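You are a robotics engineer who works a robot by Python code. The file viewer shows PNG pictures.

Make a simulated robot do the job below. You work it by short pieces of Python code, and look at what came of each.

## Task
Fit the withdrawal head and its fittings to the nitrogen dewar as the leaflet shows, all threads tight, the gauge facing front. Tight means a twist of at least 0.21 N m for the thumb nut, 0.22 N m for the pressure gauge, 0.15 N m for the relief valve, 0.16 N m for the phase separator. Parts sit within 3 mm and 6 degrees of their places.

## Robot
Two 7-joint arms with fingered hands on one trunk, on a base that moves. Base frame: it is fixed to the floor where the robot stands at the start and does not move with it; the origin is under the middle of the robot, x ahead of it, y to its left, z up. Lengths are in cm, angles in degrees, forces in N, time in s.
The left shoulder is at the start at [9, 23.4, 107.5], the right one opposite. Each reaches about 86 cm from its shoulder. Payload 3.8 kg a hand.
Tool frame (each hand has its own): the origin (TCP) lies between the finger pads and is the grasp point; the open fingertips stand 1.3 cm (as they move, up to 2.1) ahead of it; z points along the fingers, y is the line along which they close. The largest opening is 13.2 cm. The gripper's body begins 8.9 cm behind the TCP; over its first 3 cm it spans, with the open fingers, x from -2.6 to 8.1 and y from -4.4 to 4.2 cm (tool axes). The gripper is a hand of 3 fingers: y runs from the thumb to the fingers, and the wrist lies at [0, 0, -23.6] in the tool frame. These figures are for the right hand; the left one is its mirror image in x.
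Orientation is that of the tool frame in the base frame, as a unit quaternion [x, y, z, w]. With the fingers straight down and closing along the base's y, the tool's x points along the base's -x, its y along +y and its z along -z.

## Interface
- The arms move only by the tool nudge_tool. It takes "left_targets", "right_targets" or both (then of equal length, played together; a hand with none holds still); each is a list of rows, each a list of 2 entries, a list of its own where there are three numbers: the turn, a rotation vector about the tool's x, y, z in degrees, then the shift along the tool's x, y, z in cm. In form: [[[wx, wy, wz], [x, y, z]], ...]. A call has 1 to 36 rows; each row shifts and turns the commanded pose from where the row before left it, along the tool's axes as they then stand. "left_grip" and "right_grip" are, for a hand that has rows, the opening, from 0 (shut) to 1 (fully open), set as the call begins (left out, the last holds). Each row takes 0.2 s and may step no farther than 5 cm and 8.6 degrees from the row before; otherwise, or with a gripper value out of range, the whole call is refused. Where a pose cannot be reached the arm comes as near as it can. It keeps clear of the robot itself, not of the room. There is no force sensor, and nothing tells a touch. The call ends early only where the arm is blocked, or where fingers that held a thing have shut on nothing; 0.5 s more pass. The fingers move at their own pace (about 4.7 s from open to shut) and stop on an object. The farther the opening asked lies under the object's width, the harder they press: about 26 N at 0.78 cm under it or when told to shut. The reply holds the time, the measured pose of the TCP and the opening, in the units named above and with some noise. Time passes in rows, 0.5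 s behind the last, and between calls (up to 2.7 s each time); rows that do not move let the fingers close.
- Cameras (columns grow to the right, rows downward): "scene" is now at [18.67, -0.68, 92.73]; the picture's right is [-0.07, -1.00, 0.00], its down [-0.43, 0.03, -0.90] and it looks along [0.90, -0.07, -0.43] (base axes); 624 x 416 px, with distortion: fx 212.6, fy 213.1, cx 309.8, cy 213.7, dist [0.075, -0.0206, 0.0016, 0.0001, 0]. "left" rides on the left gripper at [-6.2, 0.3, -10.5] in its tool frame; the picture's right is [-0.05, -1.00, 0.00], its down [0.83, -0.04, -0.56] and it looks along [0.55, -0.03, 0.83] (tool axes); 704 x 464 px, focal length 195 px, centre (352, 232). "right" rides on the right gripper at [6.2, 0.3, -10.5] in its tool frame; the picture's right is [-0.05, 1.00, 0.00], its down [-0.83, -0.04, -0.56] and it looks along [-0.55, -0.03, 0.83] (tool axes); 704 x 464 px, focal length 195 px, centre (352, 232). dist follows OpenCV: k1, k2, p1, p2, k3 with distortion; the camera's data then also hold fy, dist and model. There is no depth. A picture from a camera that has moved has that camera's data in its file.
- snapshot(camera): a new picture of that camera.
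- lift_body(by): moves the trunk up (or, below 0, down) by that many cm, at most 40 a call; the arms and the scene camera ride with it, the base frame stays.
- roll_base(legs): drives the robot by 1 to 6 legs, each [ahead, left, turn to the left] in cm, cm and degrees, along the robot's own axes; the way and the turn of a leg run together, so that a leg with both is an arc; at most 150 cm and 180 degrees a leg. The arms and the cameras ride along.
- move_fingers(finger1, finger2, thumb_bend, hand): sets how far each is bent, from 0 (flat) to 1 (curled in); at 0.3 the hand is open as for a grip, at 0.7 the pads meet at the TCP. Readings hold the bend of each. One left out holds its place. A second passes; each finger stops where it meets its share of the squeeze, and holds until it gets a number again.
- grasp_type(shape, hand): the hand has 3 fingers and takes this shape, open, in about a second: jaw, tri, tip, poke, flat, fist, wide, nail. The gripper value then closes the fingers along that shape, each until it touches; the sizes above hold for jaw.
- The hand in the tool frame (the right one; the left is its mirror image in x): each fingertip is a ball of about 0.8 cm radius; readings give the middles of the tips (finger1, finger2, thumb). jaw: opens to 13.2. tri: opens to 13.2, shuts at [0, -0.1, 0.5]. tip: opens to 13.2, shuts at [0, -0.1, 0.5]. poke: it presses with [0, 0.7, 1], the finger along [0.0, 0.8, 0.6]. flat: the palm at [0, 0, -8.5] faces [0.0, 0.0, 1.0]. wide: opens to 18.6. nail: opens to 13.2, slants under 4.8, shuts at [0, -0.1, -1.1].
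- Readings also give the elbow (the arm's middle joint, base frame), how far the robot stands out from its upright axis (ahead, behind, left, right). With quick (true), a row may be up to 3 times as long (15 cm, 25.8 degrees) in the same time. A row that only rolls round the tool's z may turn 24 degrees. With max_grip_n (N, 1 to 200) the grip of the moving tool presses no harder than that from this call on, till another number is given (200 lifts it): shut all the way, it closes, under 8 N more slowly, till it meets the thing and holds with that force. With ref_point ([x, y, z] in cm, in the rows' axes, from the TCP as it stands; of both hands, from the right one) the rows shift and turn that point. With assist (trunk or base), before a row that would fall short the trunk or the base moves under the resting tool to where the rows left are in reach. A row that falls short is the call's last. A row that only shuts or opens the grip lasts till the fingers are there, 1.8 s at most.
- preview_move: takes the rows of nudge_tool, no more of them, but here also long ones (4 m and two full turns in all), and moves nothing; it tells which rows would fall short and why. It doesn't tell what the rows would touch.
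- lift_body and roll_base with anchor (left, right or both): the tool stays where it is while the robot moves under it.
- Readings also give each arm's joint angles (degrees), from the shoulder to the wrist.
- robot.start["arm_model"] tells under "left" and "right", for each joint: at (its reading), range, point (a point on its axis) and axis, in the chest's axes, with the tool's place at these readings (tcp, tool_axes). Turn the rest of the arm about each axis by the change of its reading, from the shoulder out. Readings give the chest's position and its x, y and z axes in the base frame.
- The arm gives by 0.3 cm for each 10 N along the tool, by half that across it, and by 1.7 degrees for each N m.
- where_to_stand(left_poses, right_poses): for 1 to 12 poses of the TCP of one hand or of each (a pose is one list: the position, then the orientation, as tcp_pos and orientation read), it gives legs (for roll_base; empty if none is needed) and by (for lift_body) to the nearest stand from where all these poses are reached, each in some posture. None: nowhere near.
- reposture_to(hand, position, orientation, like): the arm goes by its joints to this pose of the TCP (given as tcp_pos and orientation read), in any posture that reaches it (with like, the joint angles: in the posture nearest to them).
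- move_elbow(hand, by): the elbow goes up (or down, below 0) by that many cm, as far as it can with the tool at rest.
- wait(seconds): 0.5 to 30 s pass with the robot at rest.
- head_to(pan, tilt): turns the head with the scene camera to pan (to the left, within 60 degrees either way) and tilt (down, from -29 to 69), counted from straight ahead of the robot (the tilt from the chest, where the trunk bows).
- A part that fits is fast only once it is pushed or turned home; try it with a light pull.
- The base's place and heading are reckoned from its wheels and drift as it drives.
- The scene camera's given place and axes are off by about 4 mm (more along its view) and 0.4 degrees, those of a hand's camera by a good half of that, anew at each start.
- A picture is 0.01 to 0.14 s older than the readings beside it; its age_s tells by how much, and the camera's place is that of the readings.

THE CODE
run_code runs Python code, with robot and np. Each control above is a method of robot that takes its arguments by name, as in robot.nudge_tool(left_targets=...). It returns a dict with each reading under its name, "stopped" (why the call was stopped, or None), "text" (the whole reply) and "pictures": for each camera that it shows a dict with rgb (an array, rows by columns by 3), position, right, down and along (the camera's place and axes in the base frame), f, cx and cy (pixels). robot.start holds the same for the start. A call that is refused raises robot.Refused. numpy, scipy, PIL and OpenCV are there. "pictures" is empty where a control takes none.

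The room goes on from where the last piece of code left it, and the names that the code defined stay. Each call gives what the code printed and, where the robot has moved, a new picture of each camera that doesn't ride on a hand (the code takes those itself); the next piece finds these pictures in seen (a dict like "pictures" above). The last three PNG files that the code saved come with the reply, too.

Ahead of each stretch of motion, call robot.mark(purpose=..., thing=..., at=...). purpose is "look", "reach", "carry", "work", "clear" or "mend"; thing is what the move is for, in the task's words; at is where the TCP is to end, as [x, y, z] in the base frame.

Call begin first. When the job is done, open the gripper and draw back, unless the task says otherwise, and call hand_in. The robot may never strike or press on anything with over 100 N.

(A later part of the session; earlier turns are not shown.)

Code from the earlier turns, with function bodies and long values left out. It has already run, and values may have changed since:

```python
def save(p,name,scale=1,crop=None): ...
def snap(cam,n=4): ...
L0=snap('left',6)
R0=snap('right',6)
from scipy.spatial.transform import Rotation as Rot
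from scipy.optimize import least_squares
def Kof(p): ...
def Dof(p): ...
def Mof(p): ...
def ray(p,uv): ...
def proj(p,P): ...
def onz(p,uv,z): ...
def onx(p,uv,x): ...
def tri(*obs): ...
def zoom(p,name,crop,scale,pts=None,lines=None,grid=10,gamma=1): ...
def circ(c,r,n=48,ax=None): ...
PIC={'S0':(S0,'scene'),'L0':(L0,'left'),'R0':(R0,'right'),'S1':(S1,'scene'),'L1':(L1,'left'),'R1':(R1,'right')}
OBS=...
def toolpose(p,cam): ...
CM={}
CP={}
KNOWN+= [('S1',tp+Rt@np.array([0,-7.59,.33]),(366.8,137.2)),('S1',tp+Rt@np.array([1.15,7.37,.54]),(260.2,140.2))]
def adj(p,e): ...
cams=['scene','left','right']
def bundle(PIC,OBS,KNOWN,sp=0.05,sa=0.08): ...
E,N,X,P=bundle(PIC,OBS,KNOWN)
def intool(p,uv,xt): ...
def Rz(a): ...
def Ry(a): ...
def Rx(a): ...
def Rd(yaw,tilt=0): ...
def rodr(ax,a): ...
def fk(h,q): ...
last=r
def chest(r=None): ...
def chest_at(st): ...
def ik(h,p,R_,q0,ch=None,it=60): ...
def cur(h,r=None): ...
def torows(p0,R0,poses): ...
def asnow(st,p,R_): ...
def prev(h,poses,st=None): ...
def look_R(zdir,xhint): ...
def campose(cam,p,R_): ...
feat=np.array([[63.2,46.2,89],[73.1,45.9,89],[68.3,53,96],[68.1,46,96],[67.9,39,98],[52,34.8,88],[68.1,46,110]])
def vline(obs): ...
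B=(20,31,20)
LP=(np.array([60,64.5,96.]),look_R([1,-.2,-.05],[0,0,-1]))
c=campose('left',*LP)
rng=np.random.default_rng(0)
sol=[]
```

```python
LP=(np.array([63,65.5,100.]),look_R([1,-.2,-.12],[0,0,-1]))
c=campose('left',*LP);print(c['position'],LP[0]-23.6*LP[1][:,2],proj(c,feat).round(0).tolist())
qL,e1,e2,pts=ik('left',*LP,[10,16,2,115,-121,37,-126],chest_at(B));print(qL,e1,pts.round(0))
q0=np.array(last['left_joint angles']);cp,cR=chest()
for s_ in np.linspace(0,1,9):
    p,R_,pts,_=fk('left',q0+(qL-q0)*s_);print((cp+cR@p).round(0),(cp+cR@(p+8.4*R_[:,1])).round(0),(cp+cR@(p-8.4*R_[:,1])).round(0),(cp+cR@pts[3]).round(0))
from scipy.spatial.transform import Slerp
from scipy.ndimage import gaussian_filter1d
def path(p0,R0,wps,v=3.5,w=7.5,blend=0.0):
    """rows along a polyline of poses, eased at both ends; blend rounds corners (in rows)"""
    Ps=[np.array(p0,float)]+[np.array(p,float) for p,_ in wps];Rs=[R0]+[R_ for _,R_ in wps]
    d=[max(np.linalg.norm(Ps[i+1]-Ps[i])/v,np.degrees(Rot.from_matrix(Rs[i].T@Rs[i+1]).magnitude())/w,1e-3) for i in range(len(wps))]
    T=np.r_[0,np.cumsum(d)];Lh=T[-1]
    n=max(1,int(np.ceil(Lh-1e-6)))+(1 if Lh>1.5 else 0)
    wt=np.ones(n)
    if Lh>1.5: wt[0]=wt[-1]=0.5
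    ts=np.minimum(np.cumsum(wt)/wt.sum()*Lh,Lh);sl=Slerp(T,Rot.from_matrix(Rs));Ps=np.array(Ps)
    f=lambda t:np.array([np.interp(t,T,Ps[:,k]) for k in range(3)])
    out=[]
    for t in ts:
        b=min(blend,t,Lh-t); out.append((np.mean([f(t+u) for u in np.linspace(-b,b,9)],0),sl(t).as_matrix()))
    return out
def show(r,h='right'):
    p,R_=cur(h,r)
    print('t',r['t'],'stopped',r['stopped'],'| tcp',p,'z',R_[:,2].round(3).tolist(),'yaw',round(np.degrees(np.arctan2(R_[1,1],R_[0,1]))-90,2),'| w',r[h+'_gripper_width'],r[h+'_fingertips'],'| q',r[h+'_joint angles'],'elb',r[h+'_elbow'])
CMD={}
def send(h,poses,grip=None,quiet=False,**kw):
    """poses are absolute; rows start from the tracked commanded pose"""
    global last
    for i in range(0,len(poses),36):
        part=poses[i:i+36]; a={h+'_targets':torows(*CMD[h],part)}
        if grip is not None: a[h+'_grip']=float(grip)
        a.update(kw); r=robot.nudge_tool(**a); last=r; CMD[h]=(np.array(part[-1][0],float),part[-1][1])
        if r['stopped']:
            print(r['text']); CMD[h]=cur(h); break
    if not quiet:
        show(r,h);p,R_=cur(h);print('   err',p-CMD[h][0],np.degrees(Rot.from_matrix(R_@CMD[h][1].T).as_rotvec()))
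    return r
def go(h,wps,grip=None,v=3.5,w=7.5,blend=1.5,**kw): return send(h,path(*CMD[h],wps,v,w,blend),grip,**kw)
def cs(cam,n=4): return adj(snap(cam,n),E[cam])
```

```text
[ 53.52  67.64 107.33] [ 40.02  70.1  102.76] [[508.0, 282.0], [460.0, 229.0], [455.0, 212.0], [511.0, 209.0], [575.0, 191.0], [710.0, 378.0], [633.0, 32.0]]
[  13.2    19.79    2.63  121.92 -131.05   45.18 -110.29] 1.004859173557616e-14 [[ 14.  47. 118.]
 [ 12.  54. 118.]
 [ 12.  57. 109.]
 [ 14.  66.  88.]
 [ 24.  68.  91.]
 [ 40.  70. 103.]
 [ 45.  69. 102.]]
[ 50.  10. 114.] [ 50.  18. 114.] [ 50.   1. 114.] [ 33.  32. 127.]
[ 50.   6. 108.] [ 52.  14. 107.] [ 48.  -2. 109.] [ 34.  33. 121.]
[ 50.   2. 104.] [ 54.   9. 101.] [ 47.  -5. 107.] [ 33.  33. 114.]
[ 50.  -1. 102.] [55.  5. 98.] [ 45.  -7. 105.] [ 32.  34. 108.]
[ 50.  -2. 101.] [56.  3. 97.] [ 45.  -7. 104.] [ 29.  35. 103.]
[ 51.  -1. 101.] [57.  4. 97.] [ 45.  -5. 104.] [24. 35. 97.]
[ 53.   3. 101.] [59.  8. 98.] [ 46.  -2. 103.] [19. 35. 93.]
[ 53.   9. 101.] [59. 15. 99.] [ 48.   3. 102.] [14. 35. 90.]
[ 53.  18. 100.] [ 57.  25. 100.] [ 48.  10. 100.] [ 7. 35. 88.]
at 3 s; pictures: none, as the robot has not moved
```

```python
RL=look_R([1,-.2,0],[0,0,-1])
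LP=(np.array([63,65.5,109.]),RL)
qL,e1,e2,pts=ik('left',*LP,[20,16,2,115,-121,37,-126],chest_at(B));print(qL,e1,pts[3].round(0))
zs=[]
for s_ in np.linspace(0,1,17):
    p,R_,pts,_=fk('left',q0+(qL-q0)*s_);zs+=[(cp+cR@(p+k*8.4*R_[:,1]))[2] for k in (-1,1)]
print(min(zs))
assert min(zs)>100
pn,Rn=asnow(B,*LP)
robot.mark(purpose='clear',thing='left arm, away from the dewar and the wall',at=pn.round(1).tolist())
last=robot.reposture_to(hand='left',position=pn.tolist(),orientation=Rot.from_matrix(Rn).as_quat().tolist(),like=qL.tolist())
print(last['text'])
CMD['left']=(pn,Rn)
robot.mark(purpose='reach',thing='gasket',at=[54.2,-12.06,86])
last=robot.grasp_type(shape='nail',hand='right'); show(last)
```

```text
[  19.9    18.72    7.47  127.4  -131.91   50.59 -104.51] 1.9959327572255808e-14 [18. 67. 89.]
101.52310872882035
t: 7.0
left_tcp_pos: [52.51, 17.53, 108.94]
left_orientation: [0.191, 0.682, -0.191, 0.68]
left_gripper_width: 13.2
left_shape: jaw
left_bend: [0.3, 0.3, 0.3]
left_fingertips: [[-1.2, 7.4, 0.48], [1.15, 7.37, 0.54], [0.0, -7.59, 0.33]]
left_joint angles: [65.7, 84.7, -76.8, 129.4, -41.7, -36.0, -144.2]
left_elbow: [16.83, 53.02, 119.79]
right_tcp_pos: [37.69, -22.6, 113.72]
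right_orientation: [0.001, 1.0, 0.001, 0.001]
right_gripper_width: 13.19
right_shape: jaw
right_bend: [0.3, 0.3, 0.3]
right_fingertips: [[1.16, 7.41, 0.5], [-1.16, 7.43, 0.39], [-0.02, -7.49, 0.41]]
right_joint angles: [91.2, 72.2, -48.0, 113.0, -69.5, 109.5, 156.8]
right_elbow: [24.36, -47.16, 126.32]
trunk travel left (down, up): [-47.8, 0.3]
robot x, y, heading: [0.33, -0.12, -0.1]
stands out: [57.9, 28.0, 60.3, 54.0]
chest position: [-1.44, -0.11, 118.04]
chest axes: [[0.9905, 0.0, -0.1377], [0.0, 1.0, 0.0], [0.1377, 0.0, 0.9905]]
head pan, tilt: [15.0, 12.1]
t 7.9 stopped None | tcp [ 37.69 -22.6  113.72] z [0.002, 0.002, -1.0] yaw -0.11 | w 13.19 [[1.16, 7.41, 0.5], [-1.16, 7.43, 0.39], [-0.02, -7.49, 0.41]] | q [91.2, 72.2, -48.0, 113.0, -69.5, 109.5, 156.8] elb [24.36, -47.16, 126.32]
at 8 s; pictures: scene
```

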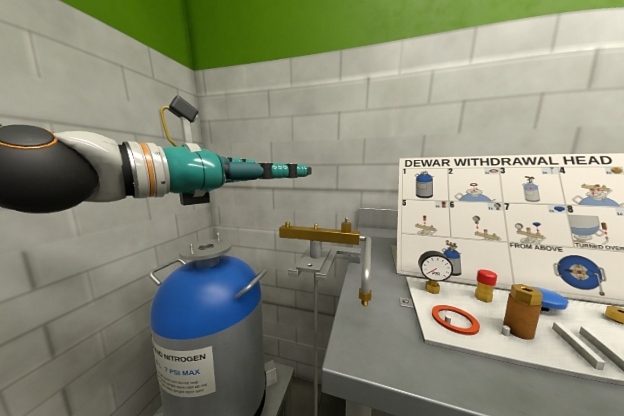

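```python
def nullpath(h,q,sgn,n=60):
    q=np.array(q,float);p0,R0,_,_=fk(h,q);out=[];prevn=None;cp,cR=chest()
    for i in range(n):
        pc,Rc,pts,axs=fk(h,q);J=np.r_[np.cross(axs,pc-pts).T/30,axs.T];nv=np.linalg.svd(J)[2][-1]
        if prevn is None:
            if np.sign((cR@(fk(h,q+nv)[2][3]-pts[3]))[2])!=sgn: nv=-nv
        elif nv@prevn<0: nv=-nv
        prevn=nv;e=np.r_[(p0-pc)/30,Rot.from_matrix(R0@Rc.T).as_rotvec()]
        q=q+5*nv+np.degrees(np.linalg.pinv(J)@e);out.append((q.copy(),cp+cR@pts[3]))
    return out
for q,e in nullpath('left',last['left_joint angles'],-1)[::5]: print(q.round(0),e.round(0))
for z in (98,):
  for x in (63,68):
    p_,R_=asnow(B,[x,65.5,z],RL);q,_,_,_=ik('left',p_,R_,last['left_joint angles'],it=10);print('z',z,x)
    for q,e in nullpath('left',q,-1)[::5]: print(q.round(0),e.round(0))
```

```text
[  63.   84.  -73.  129.  -41.  -35. -146.] [ 17.  53. 120.]
[  50.   81.  -57.  129.  -34.  -31. -156.] [ 16.  53. 117.]
[  39.   77.  -43.  129.  -24.  -27. -170.] [ 15.  53. 113.]
[  32.   71.  -33.  128.  -12.  -24. -187.] [ 14.  53. 109.]
[  27.   65.  -25.  128.    2.  -24. -205.] [ 13.  52. 106.]
[  24.   59.  -19.  128.   15.  -25. -223.] [ 12.  51. 102.]
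[  21.   51.  -12.  127.   28.  -28. -242.] [11. 48. 99.]
[  20.   40.   -5.  127.   39.  -34. -259.] [11. 45. 95.]
[  19.   28.    2.  127.   46.  -44. -275.] [11. 40. 91.]
[  21.   13.   11.  127.   49.  -55. -289.] [11. 33. 88.]
[  25.   -2.   20.  128.   48.  -68. -302.] [12. 25. 87.]
[  31.  -15.   32.  128.   45.  -79. -313.] [14. 17. 89.]
z 98 63
[  50.   74.  -74.  119.  -62.  -38. -137.] [ 18.  52. 112.]
[  37.   70.  -57.  118.  -60.  -30. -146.] [ 15.  52. 109.]
[  27.   64.  -43.  118.  -53.  -21. -158.] [ 13.  51. 104.]
[  21.   58.  -34.  117.  -41.  -16. -175.] [ 11.  50. 101.]
[  18.   54.  -29.  117.  -26.  -13. -194.] [ 9. 49. 99.]
[  16.   51.  -25.  117.  -10.  -11. -212.] [ 9. 48. 97.]
[  15.   47.  -22.  117.    7.  -11. -230.] [ 8. 47. 96.]
[  13.   44.  -19.  117.   23.  -12. -249.] [ 7. 46. 94.]
[  12.   40.  -15.  117.   38.  -15. -268.] [ 7. 44. 93.]
[  10.   33.   -9.  117.   51.  -20. -286.] [ 6. 42. 91.]
[   9.   21.   -1.  117.   59.  -30. -302.] [ 5. 37. 88.]
[  10.    7.    9.  117.   61.  -43. -314.] [ 5. 30. 86.]
z 98 68
[  54.   67.  -74.  110.  -60.  -34. -137.] [ 21.  49. 111.]
[  42.   63.  -57.  110.  -56.  -25. -148.] [ 18.  50. 107.]
[  34.   58.  -44.  109.  -48.  -18. -163.] [ 16.  49. 103.]
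[  29.   53.  -37.  109.  -35.  -14. -181.] [ 15.  48. 100.]
[  26.   50.  -32.  109.  -19.  -12. -199.] [14. 47. 98.]
[  25.   47.  -28.  109.   -3.  -11. -218.] [13. 46. 97.]
[  23.   44.  -25.  109.   13.  -11. -237.] [12. 45. 95.]
[  21.   40.  -21.  108.   28.  -13. -255.] [12. 44. 94.]
[  20.   35.  -16.  108.   43.  -16. -274.] [11. 42. 92.]
[  18.   27.   -9.  108.   54.  -23. -292.] [10. 39. 90.]
[  17.   15.    1.  108.   59.  -34. -307.] [ 9. 33. 88.]
[  19.    1.   12.  108.   58.  -46. -319.] [ 9. 26. 87.]
at 8 s; pictures: none, as the robot has not moved
```

```python
LP=(np.array([66,66,96.]),look_R([1,-.25,-.42],[0,0,-1]))
c=campose('left',*LP);print(c['position'],LP[0]-23.6*LP[1][:,2],proj(c,feat).round(0).tolist())
p_,R_=asnow(B,*LP);print(p_)
q,_,_,_=ik('left',p_,R_,last['left_joint angles'],it=10)
for q,e in nullpath('left',q,-1)[::4]: print(q.round(0),e.round(0),(np.array([B[0],B[1],0])+Rz(B[2])@e).round(0))
print(prev('left',[(p_,R_)]))
print(prev('right',[([54.2,-12,93],Rd(48)),([54.2,-12,85.5],Rd(48))]))
```

```text
[ 58.86  68.03 105.65] [ 44.8   71.3  104.91] [[546.0, 255.0], [489.0, 187.0], [504.0, 174.0], [575.0, 166.0], [669.0, 138.0], [747.0, 354.0], [1120.0, -295.0]]
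[55.56 16.94 96.  ]
[  74.   76.  -90.  116.  -18.  -23. -163.] [ 22.  50. 120.] [ 23.  85. 120.]
[  66.   76.  -80.  116.   -9.  -22. -175.] [ 21.  51. 117.] [ 22.  86. 117.]
[  59.   74.  -70.  116.    1.  -21. -188.] [ 20.  51. 115.] [ 21.  86. 115.]
[  52.   73.  -61.  116.   11.  -22. -201.] [ 19.  51. 113.] [ 20.  86. 113.]
[  46.   70.  -52.  116.   21.  -23. -214.] [ 18.  51. 111.] [ 19.  85. 111.]
[  40.   66.  -44.  115.   30.  -26. -228.] [ 17.  51. 108.] [ 19.  85. 108.]
[  34.   61.  -34.  115.   37.  -30. -241.] [ 16.  50. 105.] [ 18.  83. 105.]
[  29.   53.  -25.  115.   43.  -36. -254.] [ 15.  48. 101.] [ 17.  82. 101.]
[  25.   44.  -16.  114.   46.  -43. -266.] [14. 46. 97.] [17. 79. 97.]
[  23.   33.   -7.  114.   47.  -52. -277.] [13. 42. 93.] [18. 74. 93.]
[  22.   21.    2.  114.   45.  -61. -287.] [13. 36. 90.] [19. 69. 90.]
[  24.   10.   10.  114.   42.  -70. -297.] [13. 30. 88.] [22. 64. 88.]
[  26.   -2.   19.  115.   38.  -78. -307.] [13. 24. 88.] [24. 58. 88.]
[  31.  -12.   29.  115.   33.  -85. -317.] [15. 19. 89.] [27. 53. 89.]
[  38.  -20.   41.  115.   27.  -91. -326.] [16. 14. 91.] [30. 49. 91.]
every row is in reach
left fingertips at the last pose, as now bent (base frame): [[60.5, 22.6, 96.9], [59.7, 23.1, 94.7], [51.7, 10.5, 95.8]]
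every row is in reach
right fingertips at the last pose, as now bent (base frame): [[47.8, -8.0, 85.0], [49.4, -6.2, 85.0], [59.7, -17.0, 85.1]]
at 8 s; pictures: scene
```

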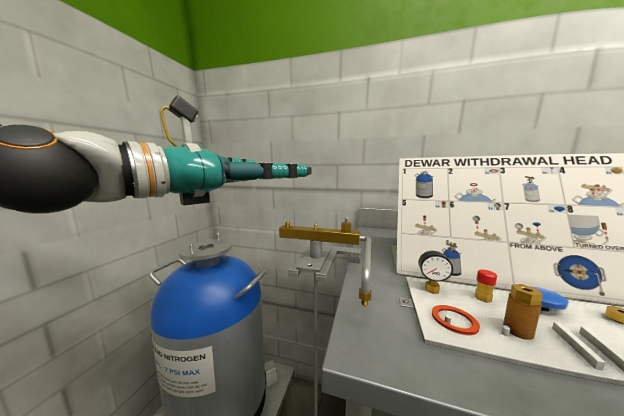

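```python
def resample(p0,R0,wps,n):
    Ps=np.array([p0]+[p for p,_ in wps],float);Rs=[R0]+[R_ for _,R_ in wps];T=np.linspace(0,1,len(Ps));sl=Slerp(T,Rot.from_matrix(Rs))
    wt=np.ones(n);wt[0]=wt[-1]=.5;ts=np.minimum(np.cumsum(wt)/wt.sum(),1)
    return [(np.array([np.interp(t,T,Ps[:,k]) for k in range(3)]),sl(t).as_matrix()) for t in ts]
LP=(np.array([66,65,96.5]),look_R([1,-.25,-.42],[0,0,1]))
c=campose('left',*LP);print(c['position'],proj(c,feat).round(0).tolist())
pl,Rl=asnow(B,*LP)
pm,Rm=asnow(B,[63.5,66.5,106],look_R([1,-.22,-.2],[0,-1,0]))
CMD['left']=cur('left');CMD['right']=cur('right')
ring=np.array([54.19,-12.06,86.05])
n=14
pL=resample(*CMD['left'],[(pm,Rm),(pl,Rl)],n)
pR=resample(*CMD['right'],[([ring[0],ring[1],97.],Rd(48))],n)
print(robot.preview_move(left_targets=torows(*CMD['left'],pL),right_targets=torows(*CMD['right'],pR))['text'])
robot.mark(purpose='reach',thing='gasket',at=[54.2,-12.06,86])
last=robot.nudge_tool(left_targets=torows(*CMD['left'],pL),right_targets=torows(*CMD['right'],pR),left_grip=0.12,right_grip=0.48,quick=True)
CMD['left']=pL[-1];CMD['right']=pR[-1]
show(last,'left');show(last);print(pl)
```

```text
[54.25 67.69 94.78] [[47.0, 81.0], [200.0, 131.0], [221.0, 201.0], [157.0, 196.0], [104.0, 213.0], [-1492.0, -294.0], [176.0, 330.0]]
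every row is in reach
left fingertips at the last pose, as now bent (base frame): [[51.1, 9.9, 95.2], [51.9, 9.3, 97.4], [59.7, 22.0, 96.3]]
right fingertips at the last pose, as now bent (base frame): [[47.8, -8.0, 96.5], [49.5, -6.2, 96.5], [59.7, -17.1, 96.5]]
t 11.2 stopped None | tcp [55.28 15.89 96.44] z [0.768, -0.516, -0.379] yaw -213.82 | w 1.61 [[-1.21, 1.54, 0.47], [1.2, 1.51, 0.53], [-0.03, -1.57, 0.41]] | q [43.6, 67.0, -48.4, 116.7, 23.5, -27.2, -38.9] elb [17.76, 50.79, 108.54]
t 11.2 stopped None | tcp [ 54.09 -12.06  96.91] z [0.0, 0.004, -1.0] yaw 48.05 | w 6.28 [[1.23, 3.91, -0.13], [-1.26, 3.87, -0.07], [-0.06, -3.92, -0.18]] | q [90.8, 41.9, -70.3, 75.4, -89.6, 91.3, 93.9] elb [33.43, -33.56, 119.96]
[55.21 16.   96.5 ]
at 11 s; pictures: scene
```

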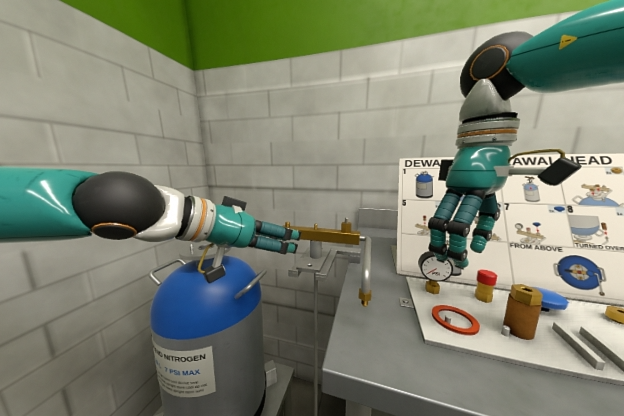

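```python
R2=snap('right',5);S2=snap('scene',5);L2=snap('left',5)
print(toolpose(R2,'right')[0])
p=adj(R2,E['right'])
zoom(p,'a.png',(130,30,580,330),3.3,lines=[circ(ring,3.0),circ(ring,2.2)],pts=[X[k] for k in ('pin1','pin2','sep','trayFL','trayBL','relief','gaugec')],grid=20)
zoom(adj(S2,E['scene']),'b.png',(400,140,590,340),5)
zoom(adj(L2,E['left']),'c.png',(0,0,704,400),2.1,pts=[X[k] for k in X],grid=0)
```

```text
[ 54.13 -12.03  97.04]
at 11 s; pictures: a.png, b.png, c.png
```

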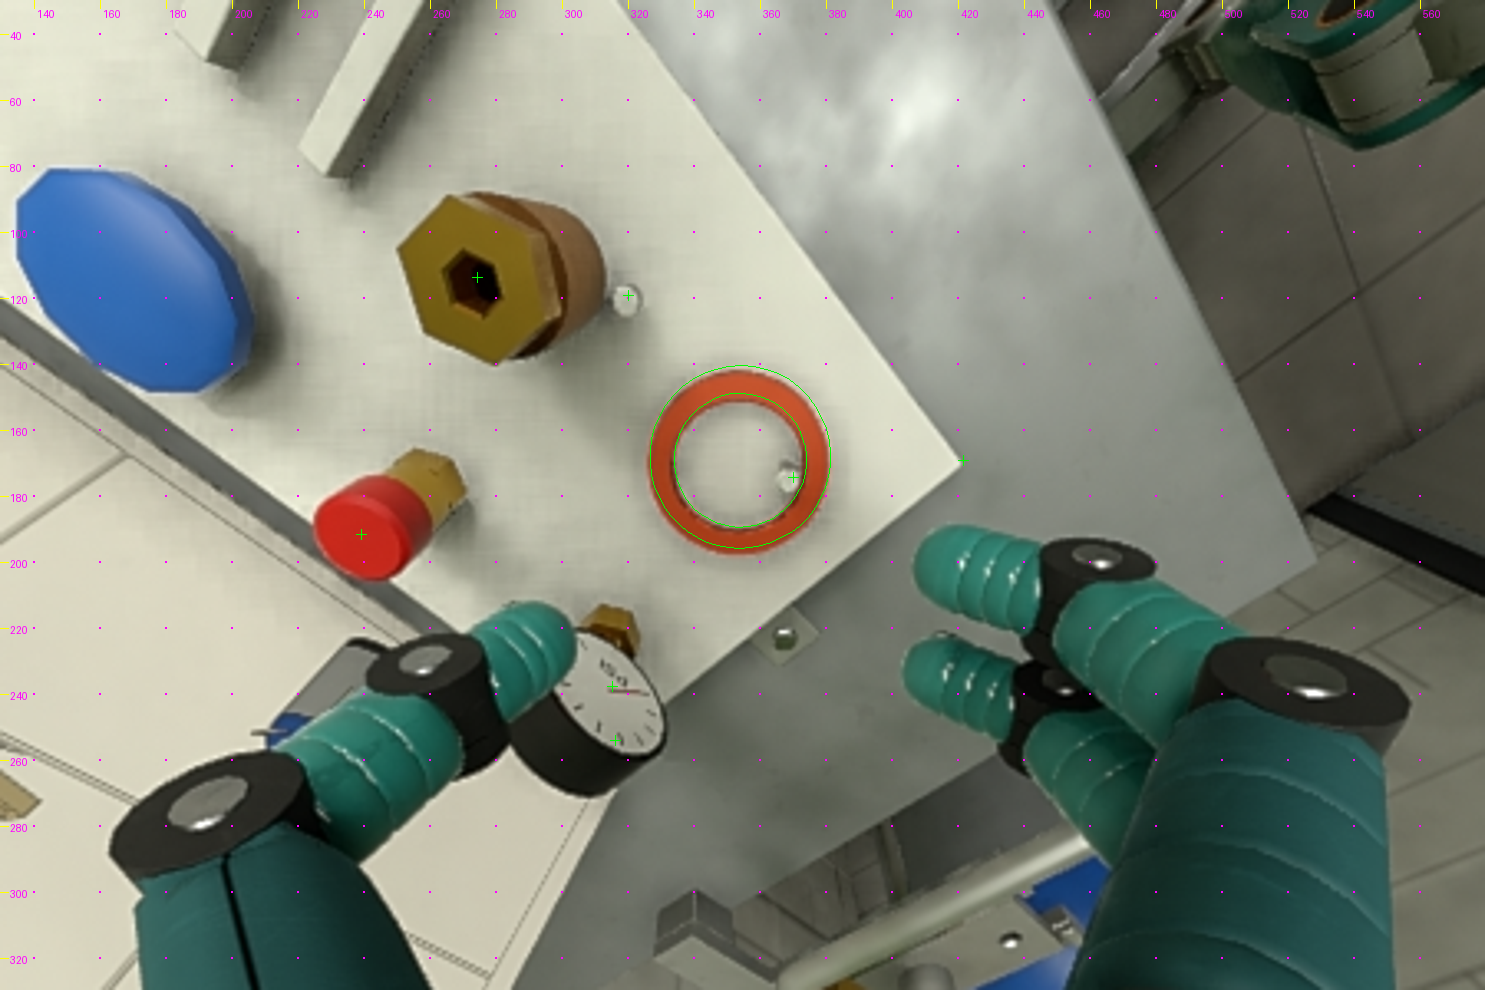

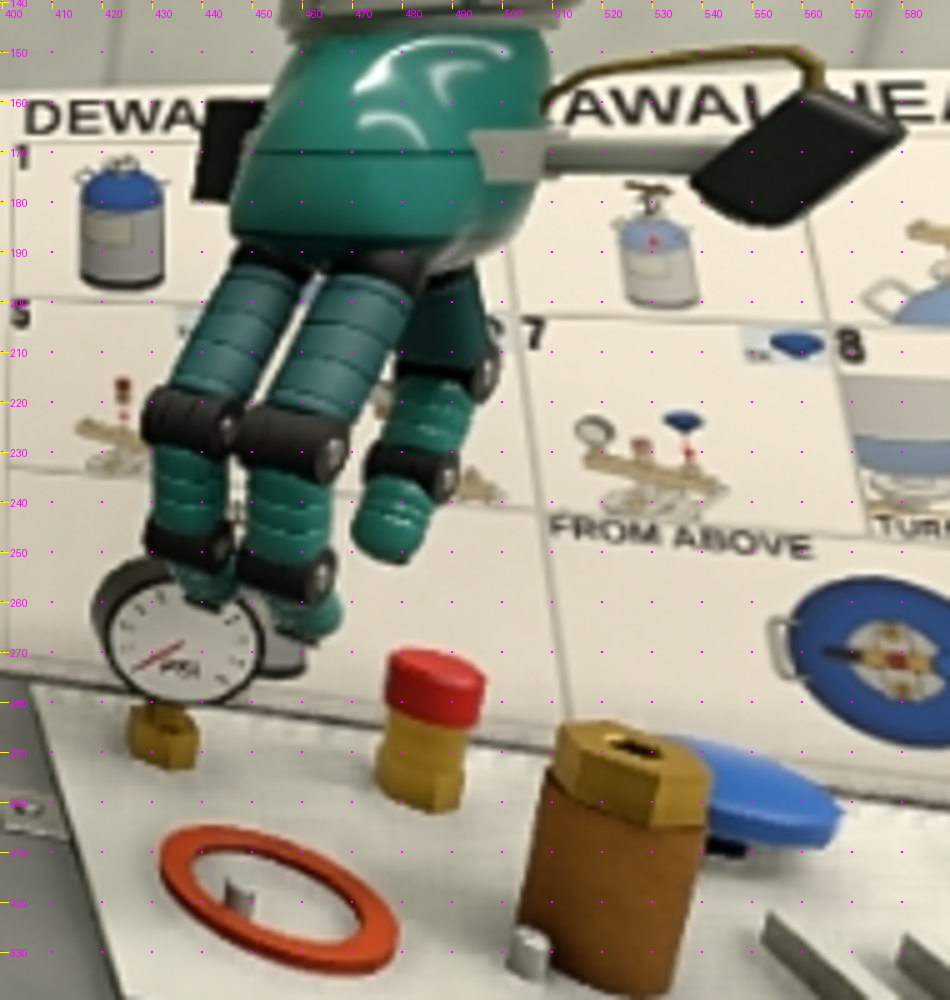

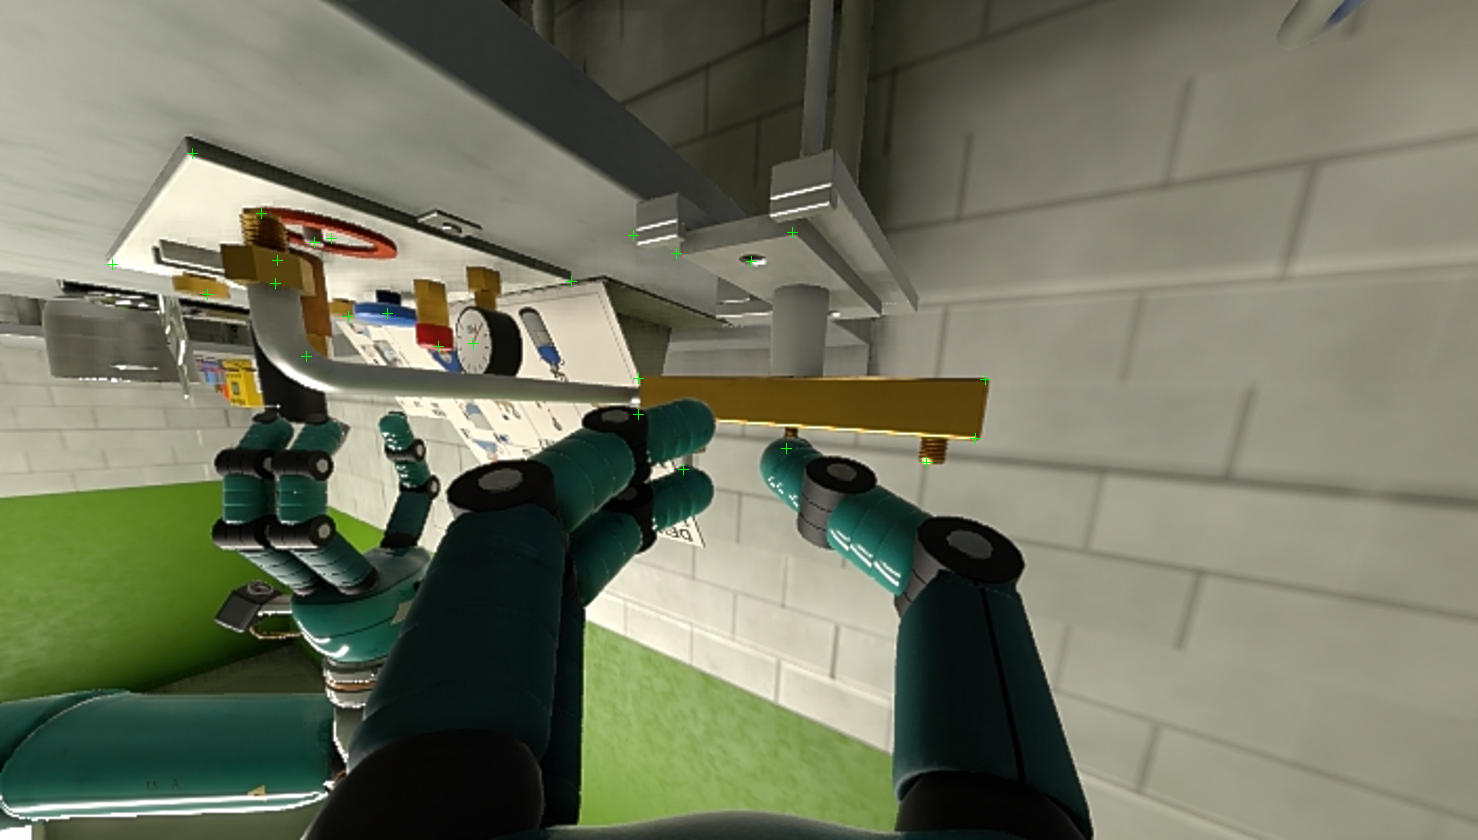

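```python
zoom(L2,'a.png',(40,55,290,190),6)
zoom(L2,'b.png',(290,60,490,235),6.5)
zoom(R2,'c.png',(215,80,435,250),6.5)
```

```text
at 11 s; pictures: a.png, b.png, c.png
```

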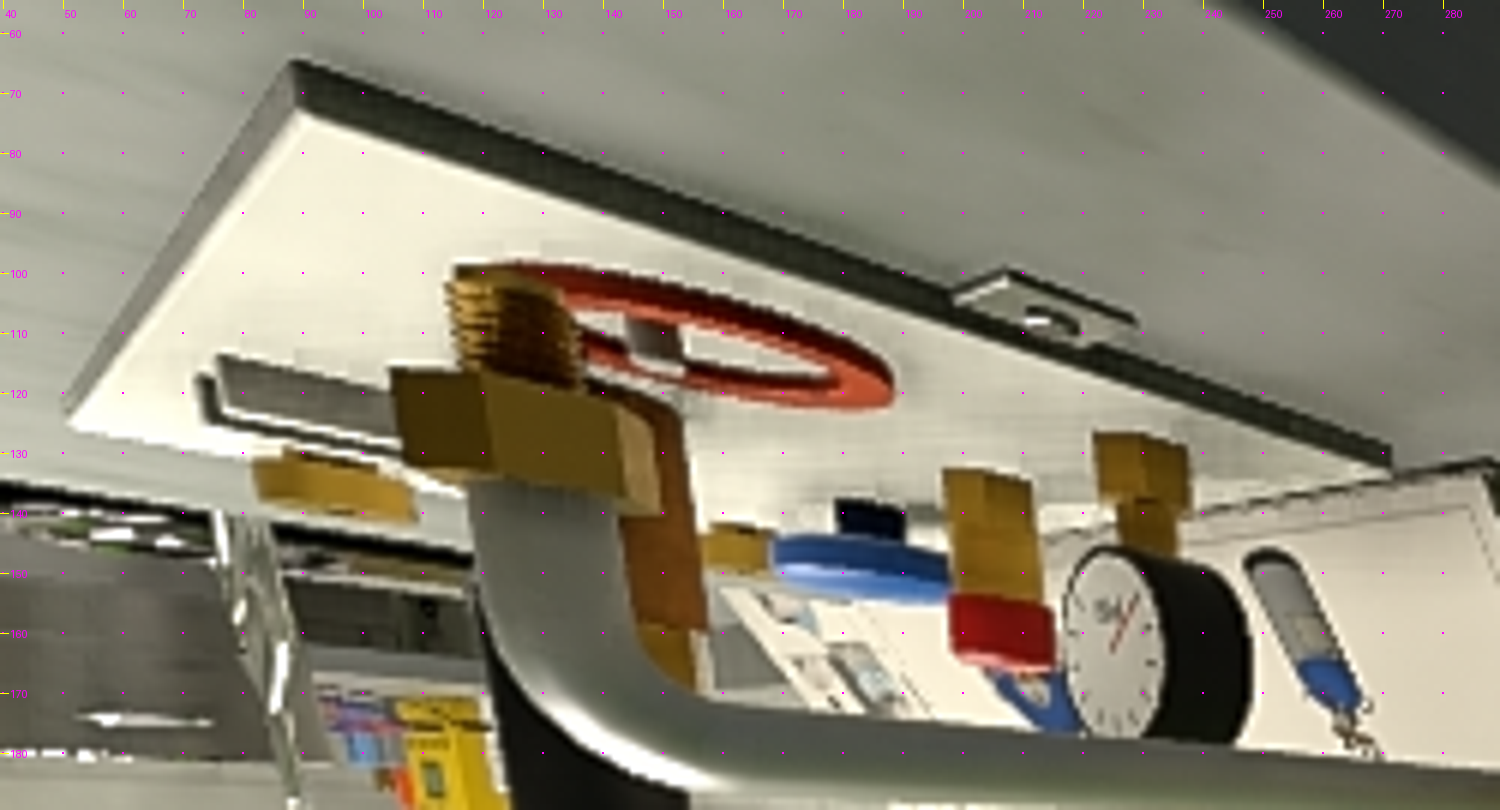

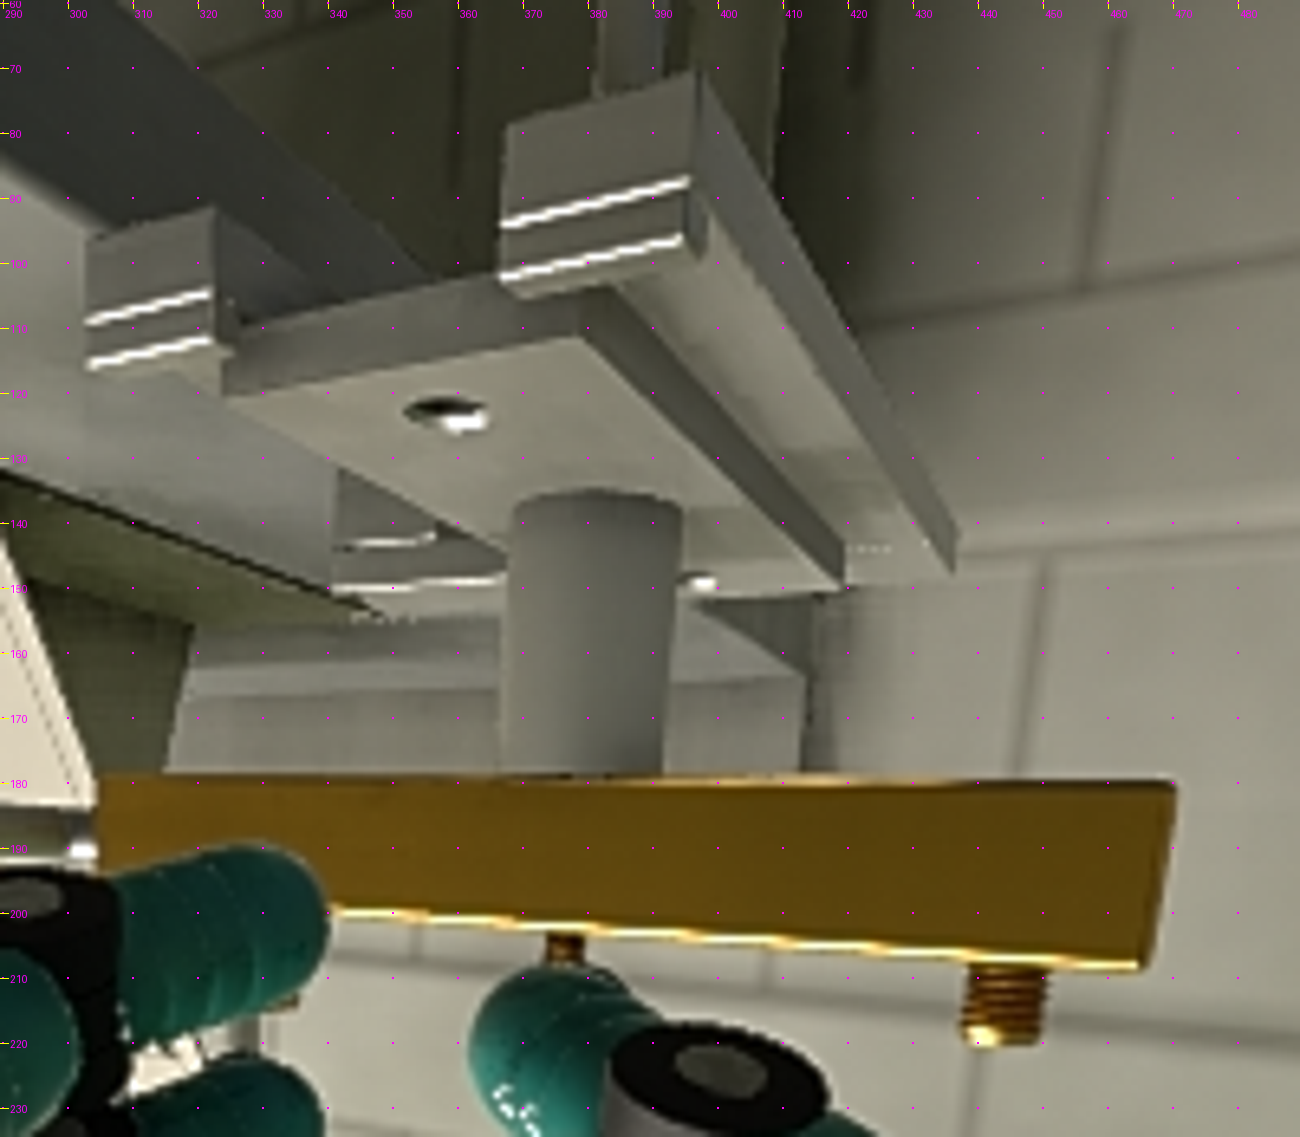

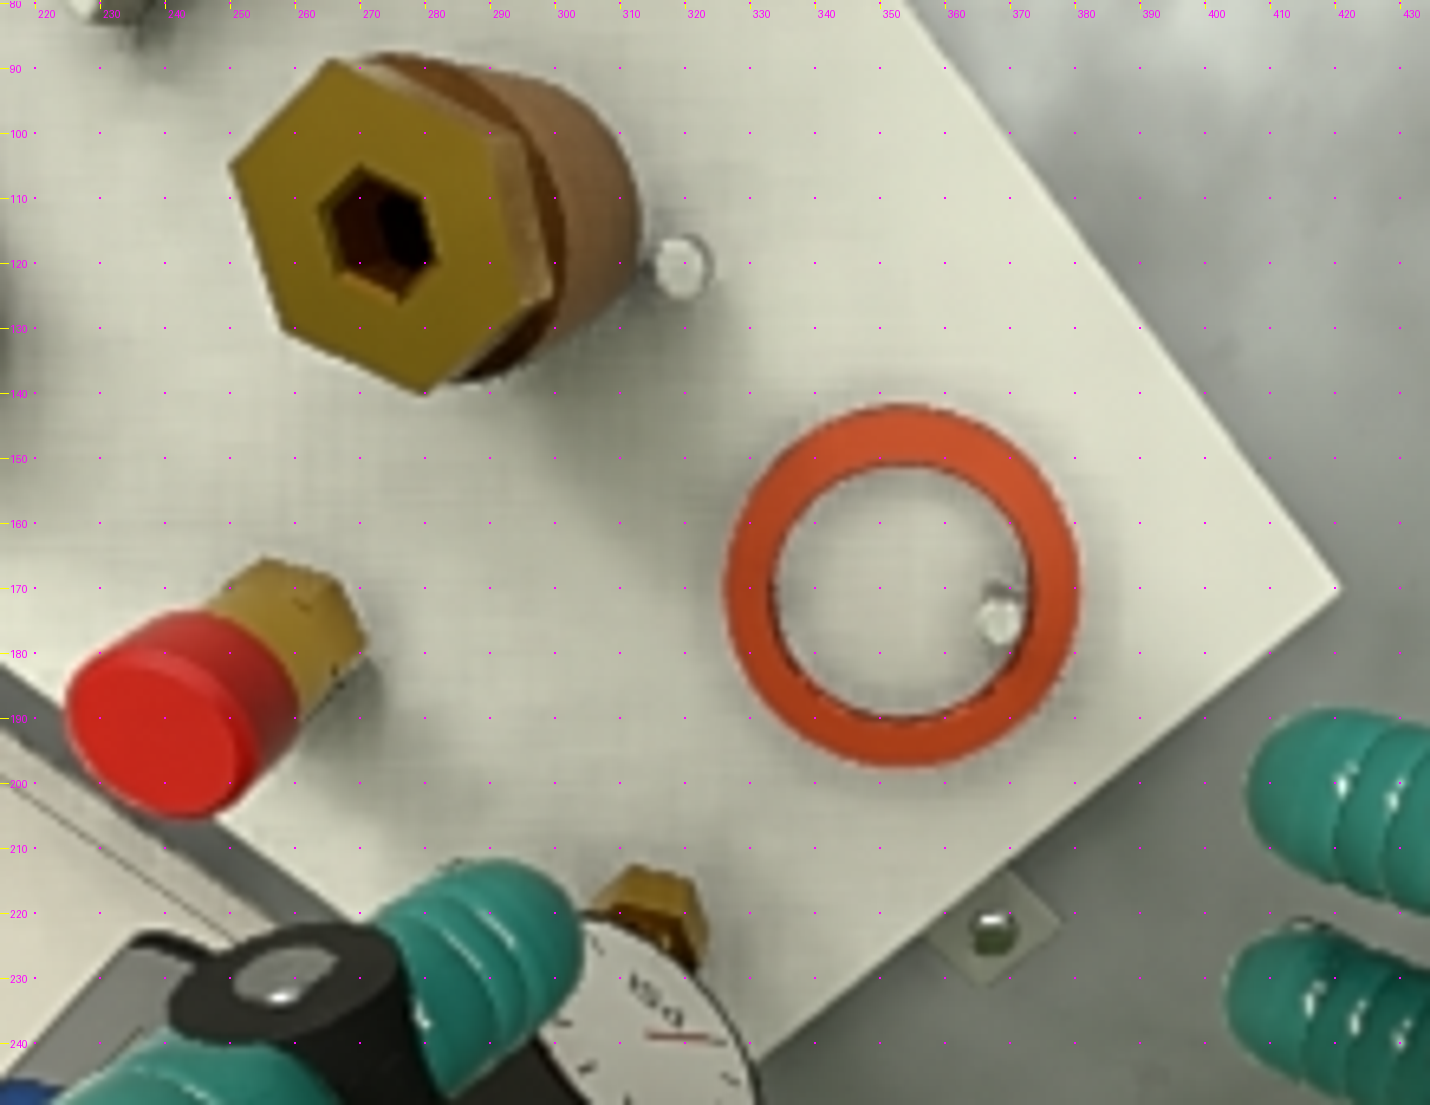

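```python
CP={'left':np.array([-6.17,0.28,-10.5]),'right':np.array([6.17,0.28,-10.5])}
PIC.update({'R2':(R2,'right'),'L2':(L2,'left')})
for n,uv in dict(trayFL=(421.3,170),sep=(272.8,115.3),pin1=(368.5,175.2),pin2=(319,120.8),ring=(353.3,171.0),gaugec=(314.5,238.8)).items(): OBS[n]['R2']=uv
for n,uv in dict(trayFL=(89.6,72.8),trayFR=(51,125.9),trayBL=(271.8,132.6),gaugec=(225,162.6),fhole=(358.2,123.3),plFL=(378.5,111),plFR=(323.7,120.6),barBL=(470.7,180.6),barTL=(465.8,208.3),barBR=(304.2,178.7),lipR=(302.7,115.8),studG=(443.3,220.3)).items(): OBS[n]['L2']=uv
OBS.pop('relief',None); OBS['ring'].pop('S0');
SPH=[('right',[-0.06,-3.92,-0.18],1,[(291,211.7),(300,215),(304.3,224),(302,232.5)]),('right',[1.23,3.91,-0.13],0,[(420,188.5),(410.5,192),(406.3,201),(410,210.5)]),('right',[-1.26,3.87,-0.07],0,[(406,226),(403,233),(406,241)]),
('left',[-1.21,1.54,0.47],0,[(327,189.5),(336,193),(340.2,201),(337,210.5)]),('left',[-0.03,-1.57,0.41],1,[(376,208),(366,211.5),(362,220),(364,228)]),('left',[1.2,1.51,0.53],0,[(327,221.3),(335,224.5)])]
def toolcam(cam,e=None): return adj(campose(cam,np.zeros(3),np.eye(3)),E[cam] if e is None else e)
def bundle(PIC,OBS,KNOWN,sp=0.05,sa=0.08,groups={}):
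    names=list(OBS); pn=list(PIC); gn=sorted(set(groups.values()))
    X0=np.array([tri(*[(PIC[k][0],uv) for k,uv in OBS[n].items()])[0] for n in names])
    o1=18+6*len(pn);o2=o1+2+3*len(gn)
    def un(x):
        E=x[:18].reshape(3,6); N=x[18:o1].reshape(-1,6); X=x[o2:].reshape(-1,3);G=x[o1+2:o2].reshape(-1,3)
        P={k:adj(PIC[k][0],E[cams.index(PIC[k][1])]+N[i]) for i,k in enumerate(pn)}
        for k,g in groups.items():
            g=G[gn.index(g)];D=Rz(g[2]);q=P[k];q['position']=D@q['position']+[g[0],g[1],0]
            for a in ('right','down','along'): q[a]=D@q[a]
        return E,N,X,P,x[o1:o1+2],G
    idxs={k:[i for i,n in enumerate(names) if k in OBS[n]] for k in pn}
    uvs={k:np.array([OBS[names[i]][k] for i in idxs[k]]) for k in pn}
    def f(x):
        E,N,X,P,rr,G=un(x); r=[]
        for k in pn:
            if idxs[k]: r+=list(((proj(P[k],X[idxs[k]])-uvs[k])/0.35).ravel())
        for k,W,uv in KNOWN: r+=list((proj(adj(PIC[k][0],E[0]+N[pn.index(k)]),W)[0]-uv)/0.6)
        tc={c:toolcam(c,E[cams.index(c)]) for c in ('left','right')}
        for c,C,k,pts in SPH:
            for uv in pts:
                o,d=ray(tc[c],uv); r.append((np.linalg.norm(np.cross(np.array(C)-o,d))-0.8-rr[k])/0.06)
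        r+=list(rr/0.05)+list(G.ravel()/5)
        r+=list((E/np.array([[.3,.3,.5,.35,.35,.3],[.17,.17,.25,.22,.22,.18],[.17,.17,.25,.22,.22,.18]])).ravel())
        r+=list((N/np.array([sp]*3+[sa]*3)).ravel())
        return np.array(r)
    s=least_squares(f,np.r_[np.zeros(o2),X0.ravel()],loss='soft_l1',f_scale=2)
    E,N,X,P,rr,G=un(s.x);print('rr',rr,'G',G,'cost',s.cost)
    return dict(zip(cams,E)),N,dict(zip(names,X)),P
E,N,X,P=bundle(PIC,OBS,KNOWN)
print(E);print(N)
for n in X: print(n,X[n],np.abs(np.array([proj(P[k],X[n])[0]-uv for k,uv in OBS[n].items()])).max().round(2))
```

```text
rr [-0.03  0.03] G [] cost 77.80316983804109
{'scene': array([ 0.12, -0.08, -0.92, -0.46,  0.09,  0.18]), 'left': array([-0.01, -0.14, -0.09, -0.04,  0.22,  0.07]), 'right': array([-0.08,  0.03, -0.07,  0.01, -0.03, -0.06])}
[[-0.01 -0.02 -0.04 -0.02  0.03 -0.02]
 [ 0.02  0.04  0.05 -0.02 -0.05 -0.  ]
 [-0.01  0.03 -0.01 -0.07 -0.    0.01]
 [ 0.01  0.01  0.03 -0.   -0.03  0.04]
 [-0.02 -0.01 -0.08  0.05  0.02 -0.02]
 [ 0.   -0.02  0.    0.05  0.01 -0.03]
 [ 0.   -0.06 -0.01  0.05 -0.01  0.02]
 [ 0.01  0.01  0.04 -0.06  0.06  0.03]]
trayFL [48.86 -6.63 85.61] 0.42
trayFR [ 47.99 -40.53  85.74] 0.58
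trayBL [66.74 -7.11 85.58] 0.36
trayBR [ 66.19 -41.14  85.57] 0.16
sep [ 54.12 -19.73  92.53] 0.35
pin1 [ 53.19 -10.66  86.85] 0.68
pin2 [ 53.04 -17.68  86.86] 0.75
nut1 [ 52.17 -36.66  87.35] 0.16
nut2 [ 61.19 -36.12  87.33] 0.2
gaugec [ 61.08 -10.86  90.92] 0.31
ring [ 54.24 -11.96  86.01] 0.56
fhole [60.35 13.16 88.72] 0.57
plFL [58.79 15.7  88.68] 0.45
plFR [58.68 10.69 88.66] 0.53
lipR [57.74  9.23 88.36] 1.34
studM [65.23 12.97 96.59] 0.21
studG [65.43 20.05 96.57] 0.49
stem [64.97  6.02 98.59] 0.13
barTL [64.46 21.81 95.3 ] 0.46
barBL [64.45 21.83 92.98] 0.52
barTR [63.96  3.11 95.28] 0.19
barBR [63.9   3.12 92.98] 0.28
bstud [73.19 45.97 89.55] 0.31
fstud [63.2  46.22 89.52] 0.25
neck [68.18 46.13 86.94] 0.23
tabFL [41.25  6.42 84.81] 0.47
spouthex [49.1   1.68 91.3 ] 0.8
spouttip [49.02  1.65 89.24] 0.18
stand [48.81 27.67 30.91] 0.26
floor1 [20.01 21.3   3.49] 0.12
at 11 s; pictures: none, as the robot has not moved
```

```python
def now(h='right'): return toolpose(robot.snapshot(camera=h)['pictures'][h],h)
print(now()[0])
CMD['right']=now()
ring=np.array([54.24,-11.96,86.0]);Rg=Rd(48)
g=ring-0.1*Rg[:,1];g[2]=86.1
go('right',[(g+[0,0,1],Rg)],v=3.5,quiet=True) if False else None
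poses=path(*CMD['right'],[(g+[0,0,1.2],Rg)],v=3)+[(g+[0,0,.5],Rg),(g,Rg)]
send('right',poses)
p=cs('right');q=cs('left')
zoom(p,'a.png',(250,150,460,290),6,lines=[circ(ring,3.0),circ(ring,2.2)])
zoom(q,'b.png',(70,70,230,170),8)
```

```text
[ 54.2  -12.03  97.04]
t 13.1 stopped None | tcp [ 54.26 -11.96  86.58] z [0.001, 0.003, -1.0] yaw 48.16 | w 6.26 [[1.17, 4.04, -0.1], [-1.19, 3.97, -0.16], [-0.06, -3.92, -0.18]] | q [82.6, 37.7, -74.1, 71.9, -95.8, 82.0, 92.6] elb [33.23, -32.93, 114.52]
   err [-0.05  0.07  0.48] [ 0.15 -0.06  0.16]
at 13 s; pictures: scene, a.png, b.png
```

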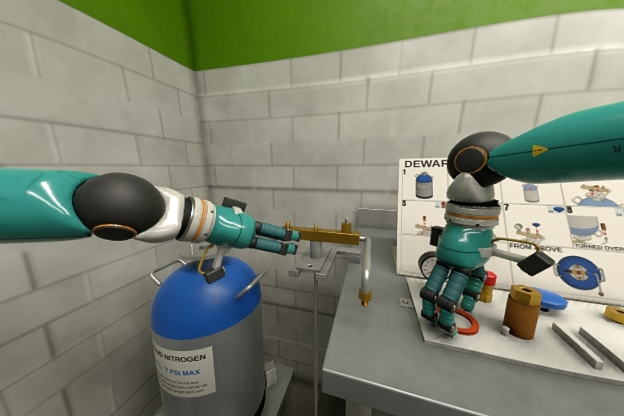

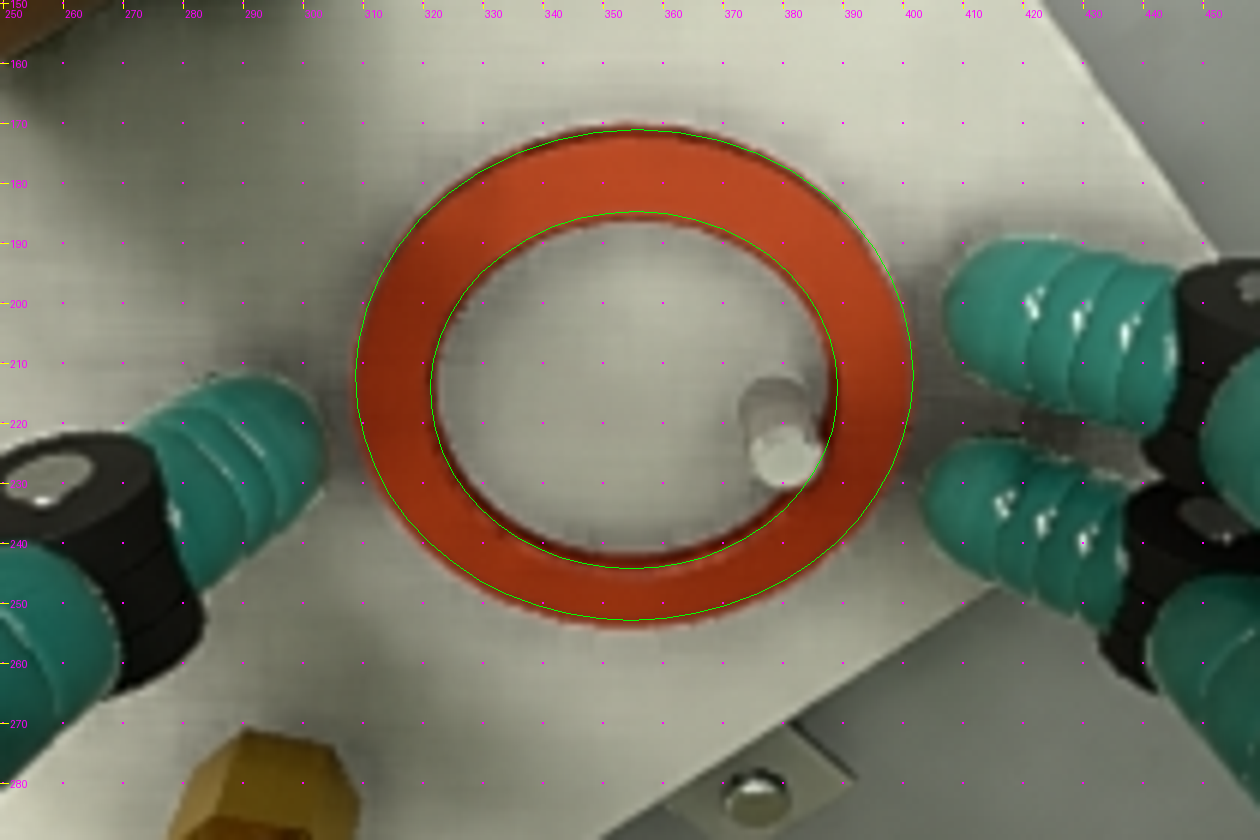

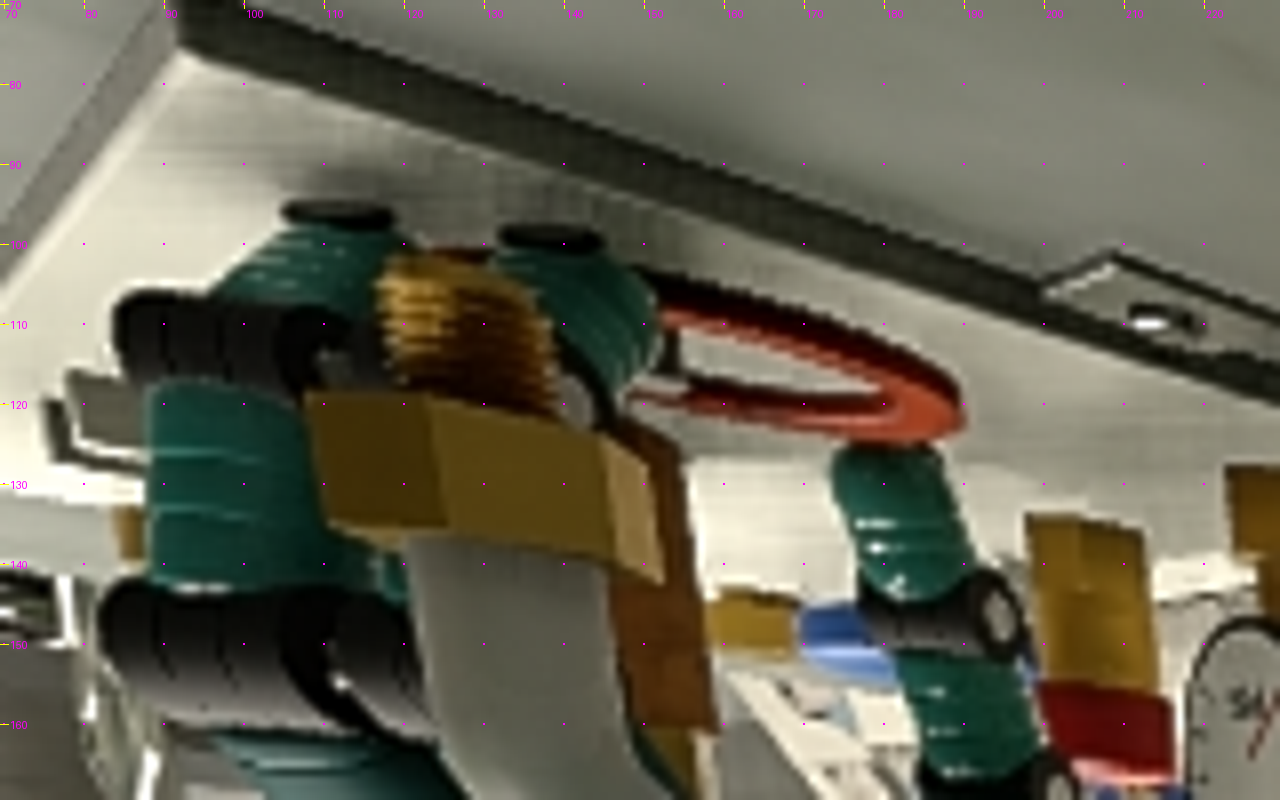

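```python
send('right',[(g+[0,0,.15],Rg)]*4,grip=0,max_grip_n=6)
p=cs('right')
zoom(p,'a.png',(250,150,460,290),6,lines=[circ(ring,3.0),circ(ring,2.2)])
```

```text
t 14.4 stopped None | tcp [ 54.26 -11.93  86.22] z [-0.0, -0.004, -1.0] yaw 47.9 | w 4.89 [[1.26, 3.13, -0.96], [-1.18, 3.08, -0.99], [0.04, -3.49, -0.71]] | q [82.6, 37.5, -74.5, 71.8, -96.0, 82.1, 93.0] elb [33.32, -32.98, 114.27]
   err [-0.05  0.1  -0.03] [-0.26  0.01 -0.1 ]
at 14 s; pictures: scene, a.png
```

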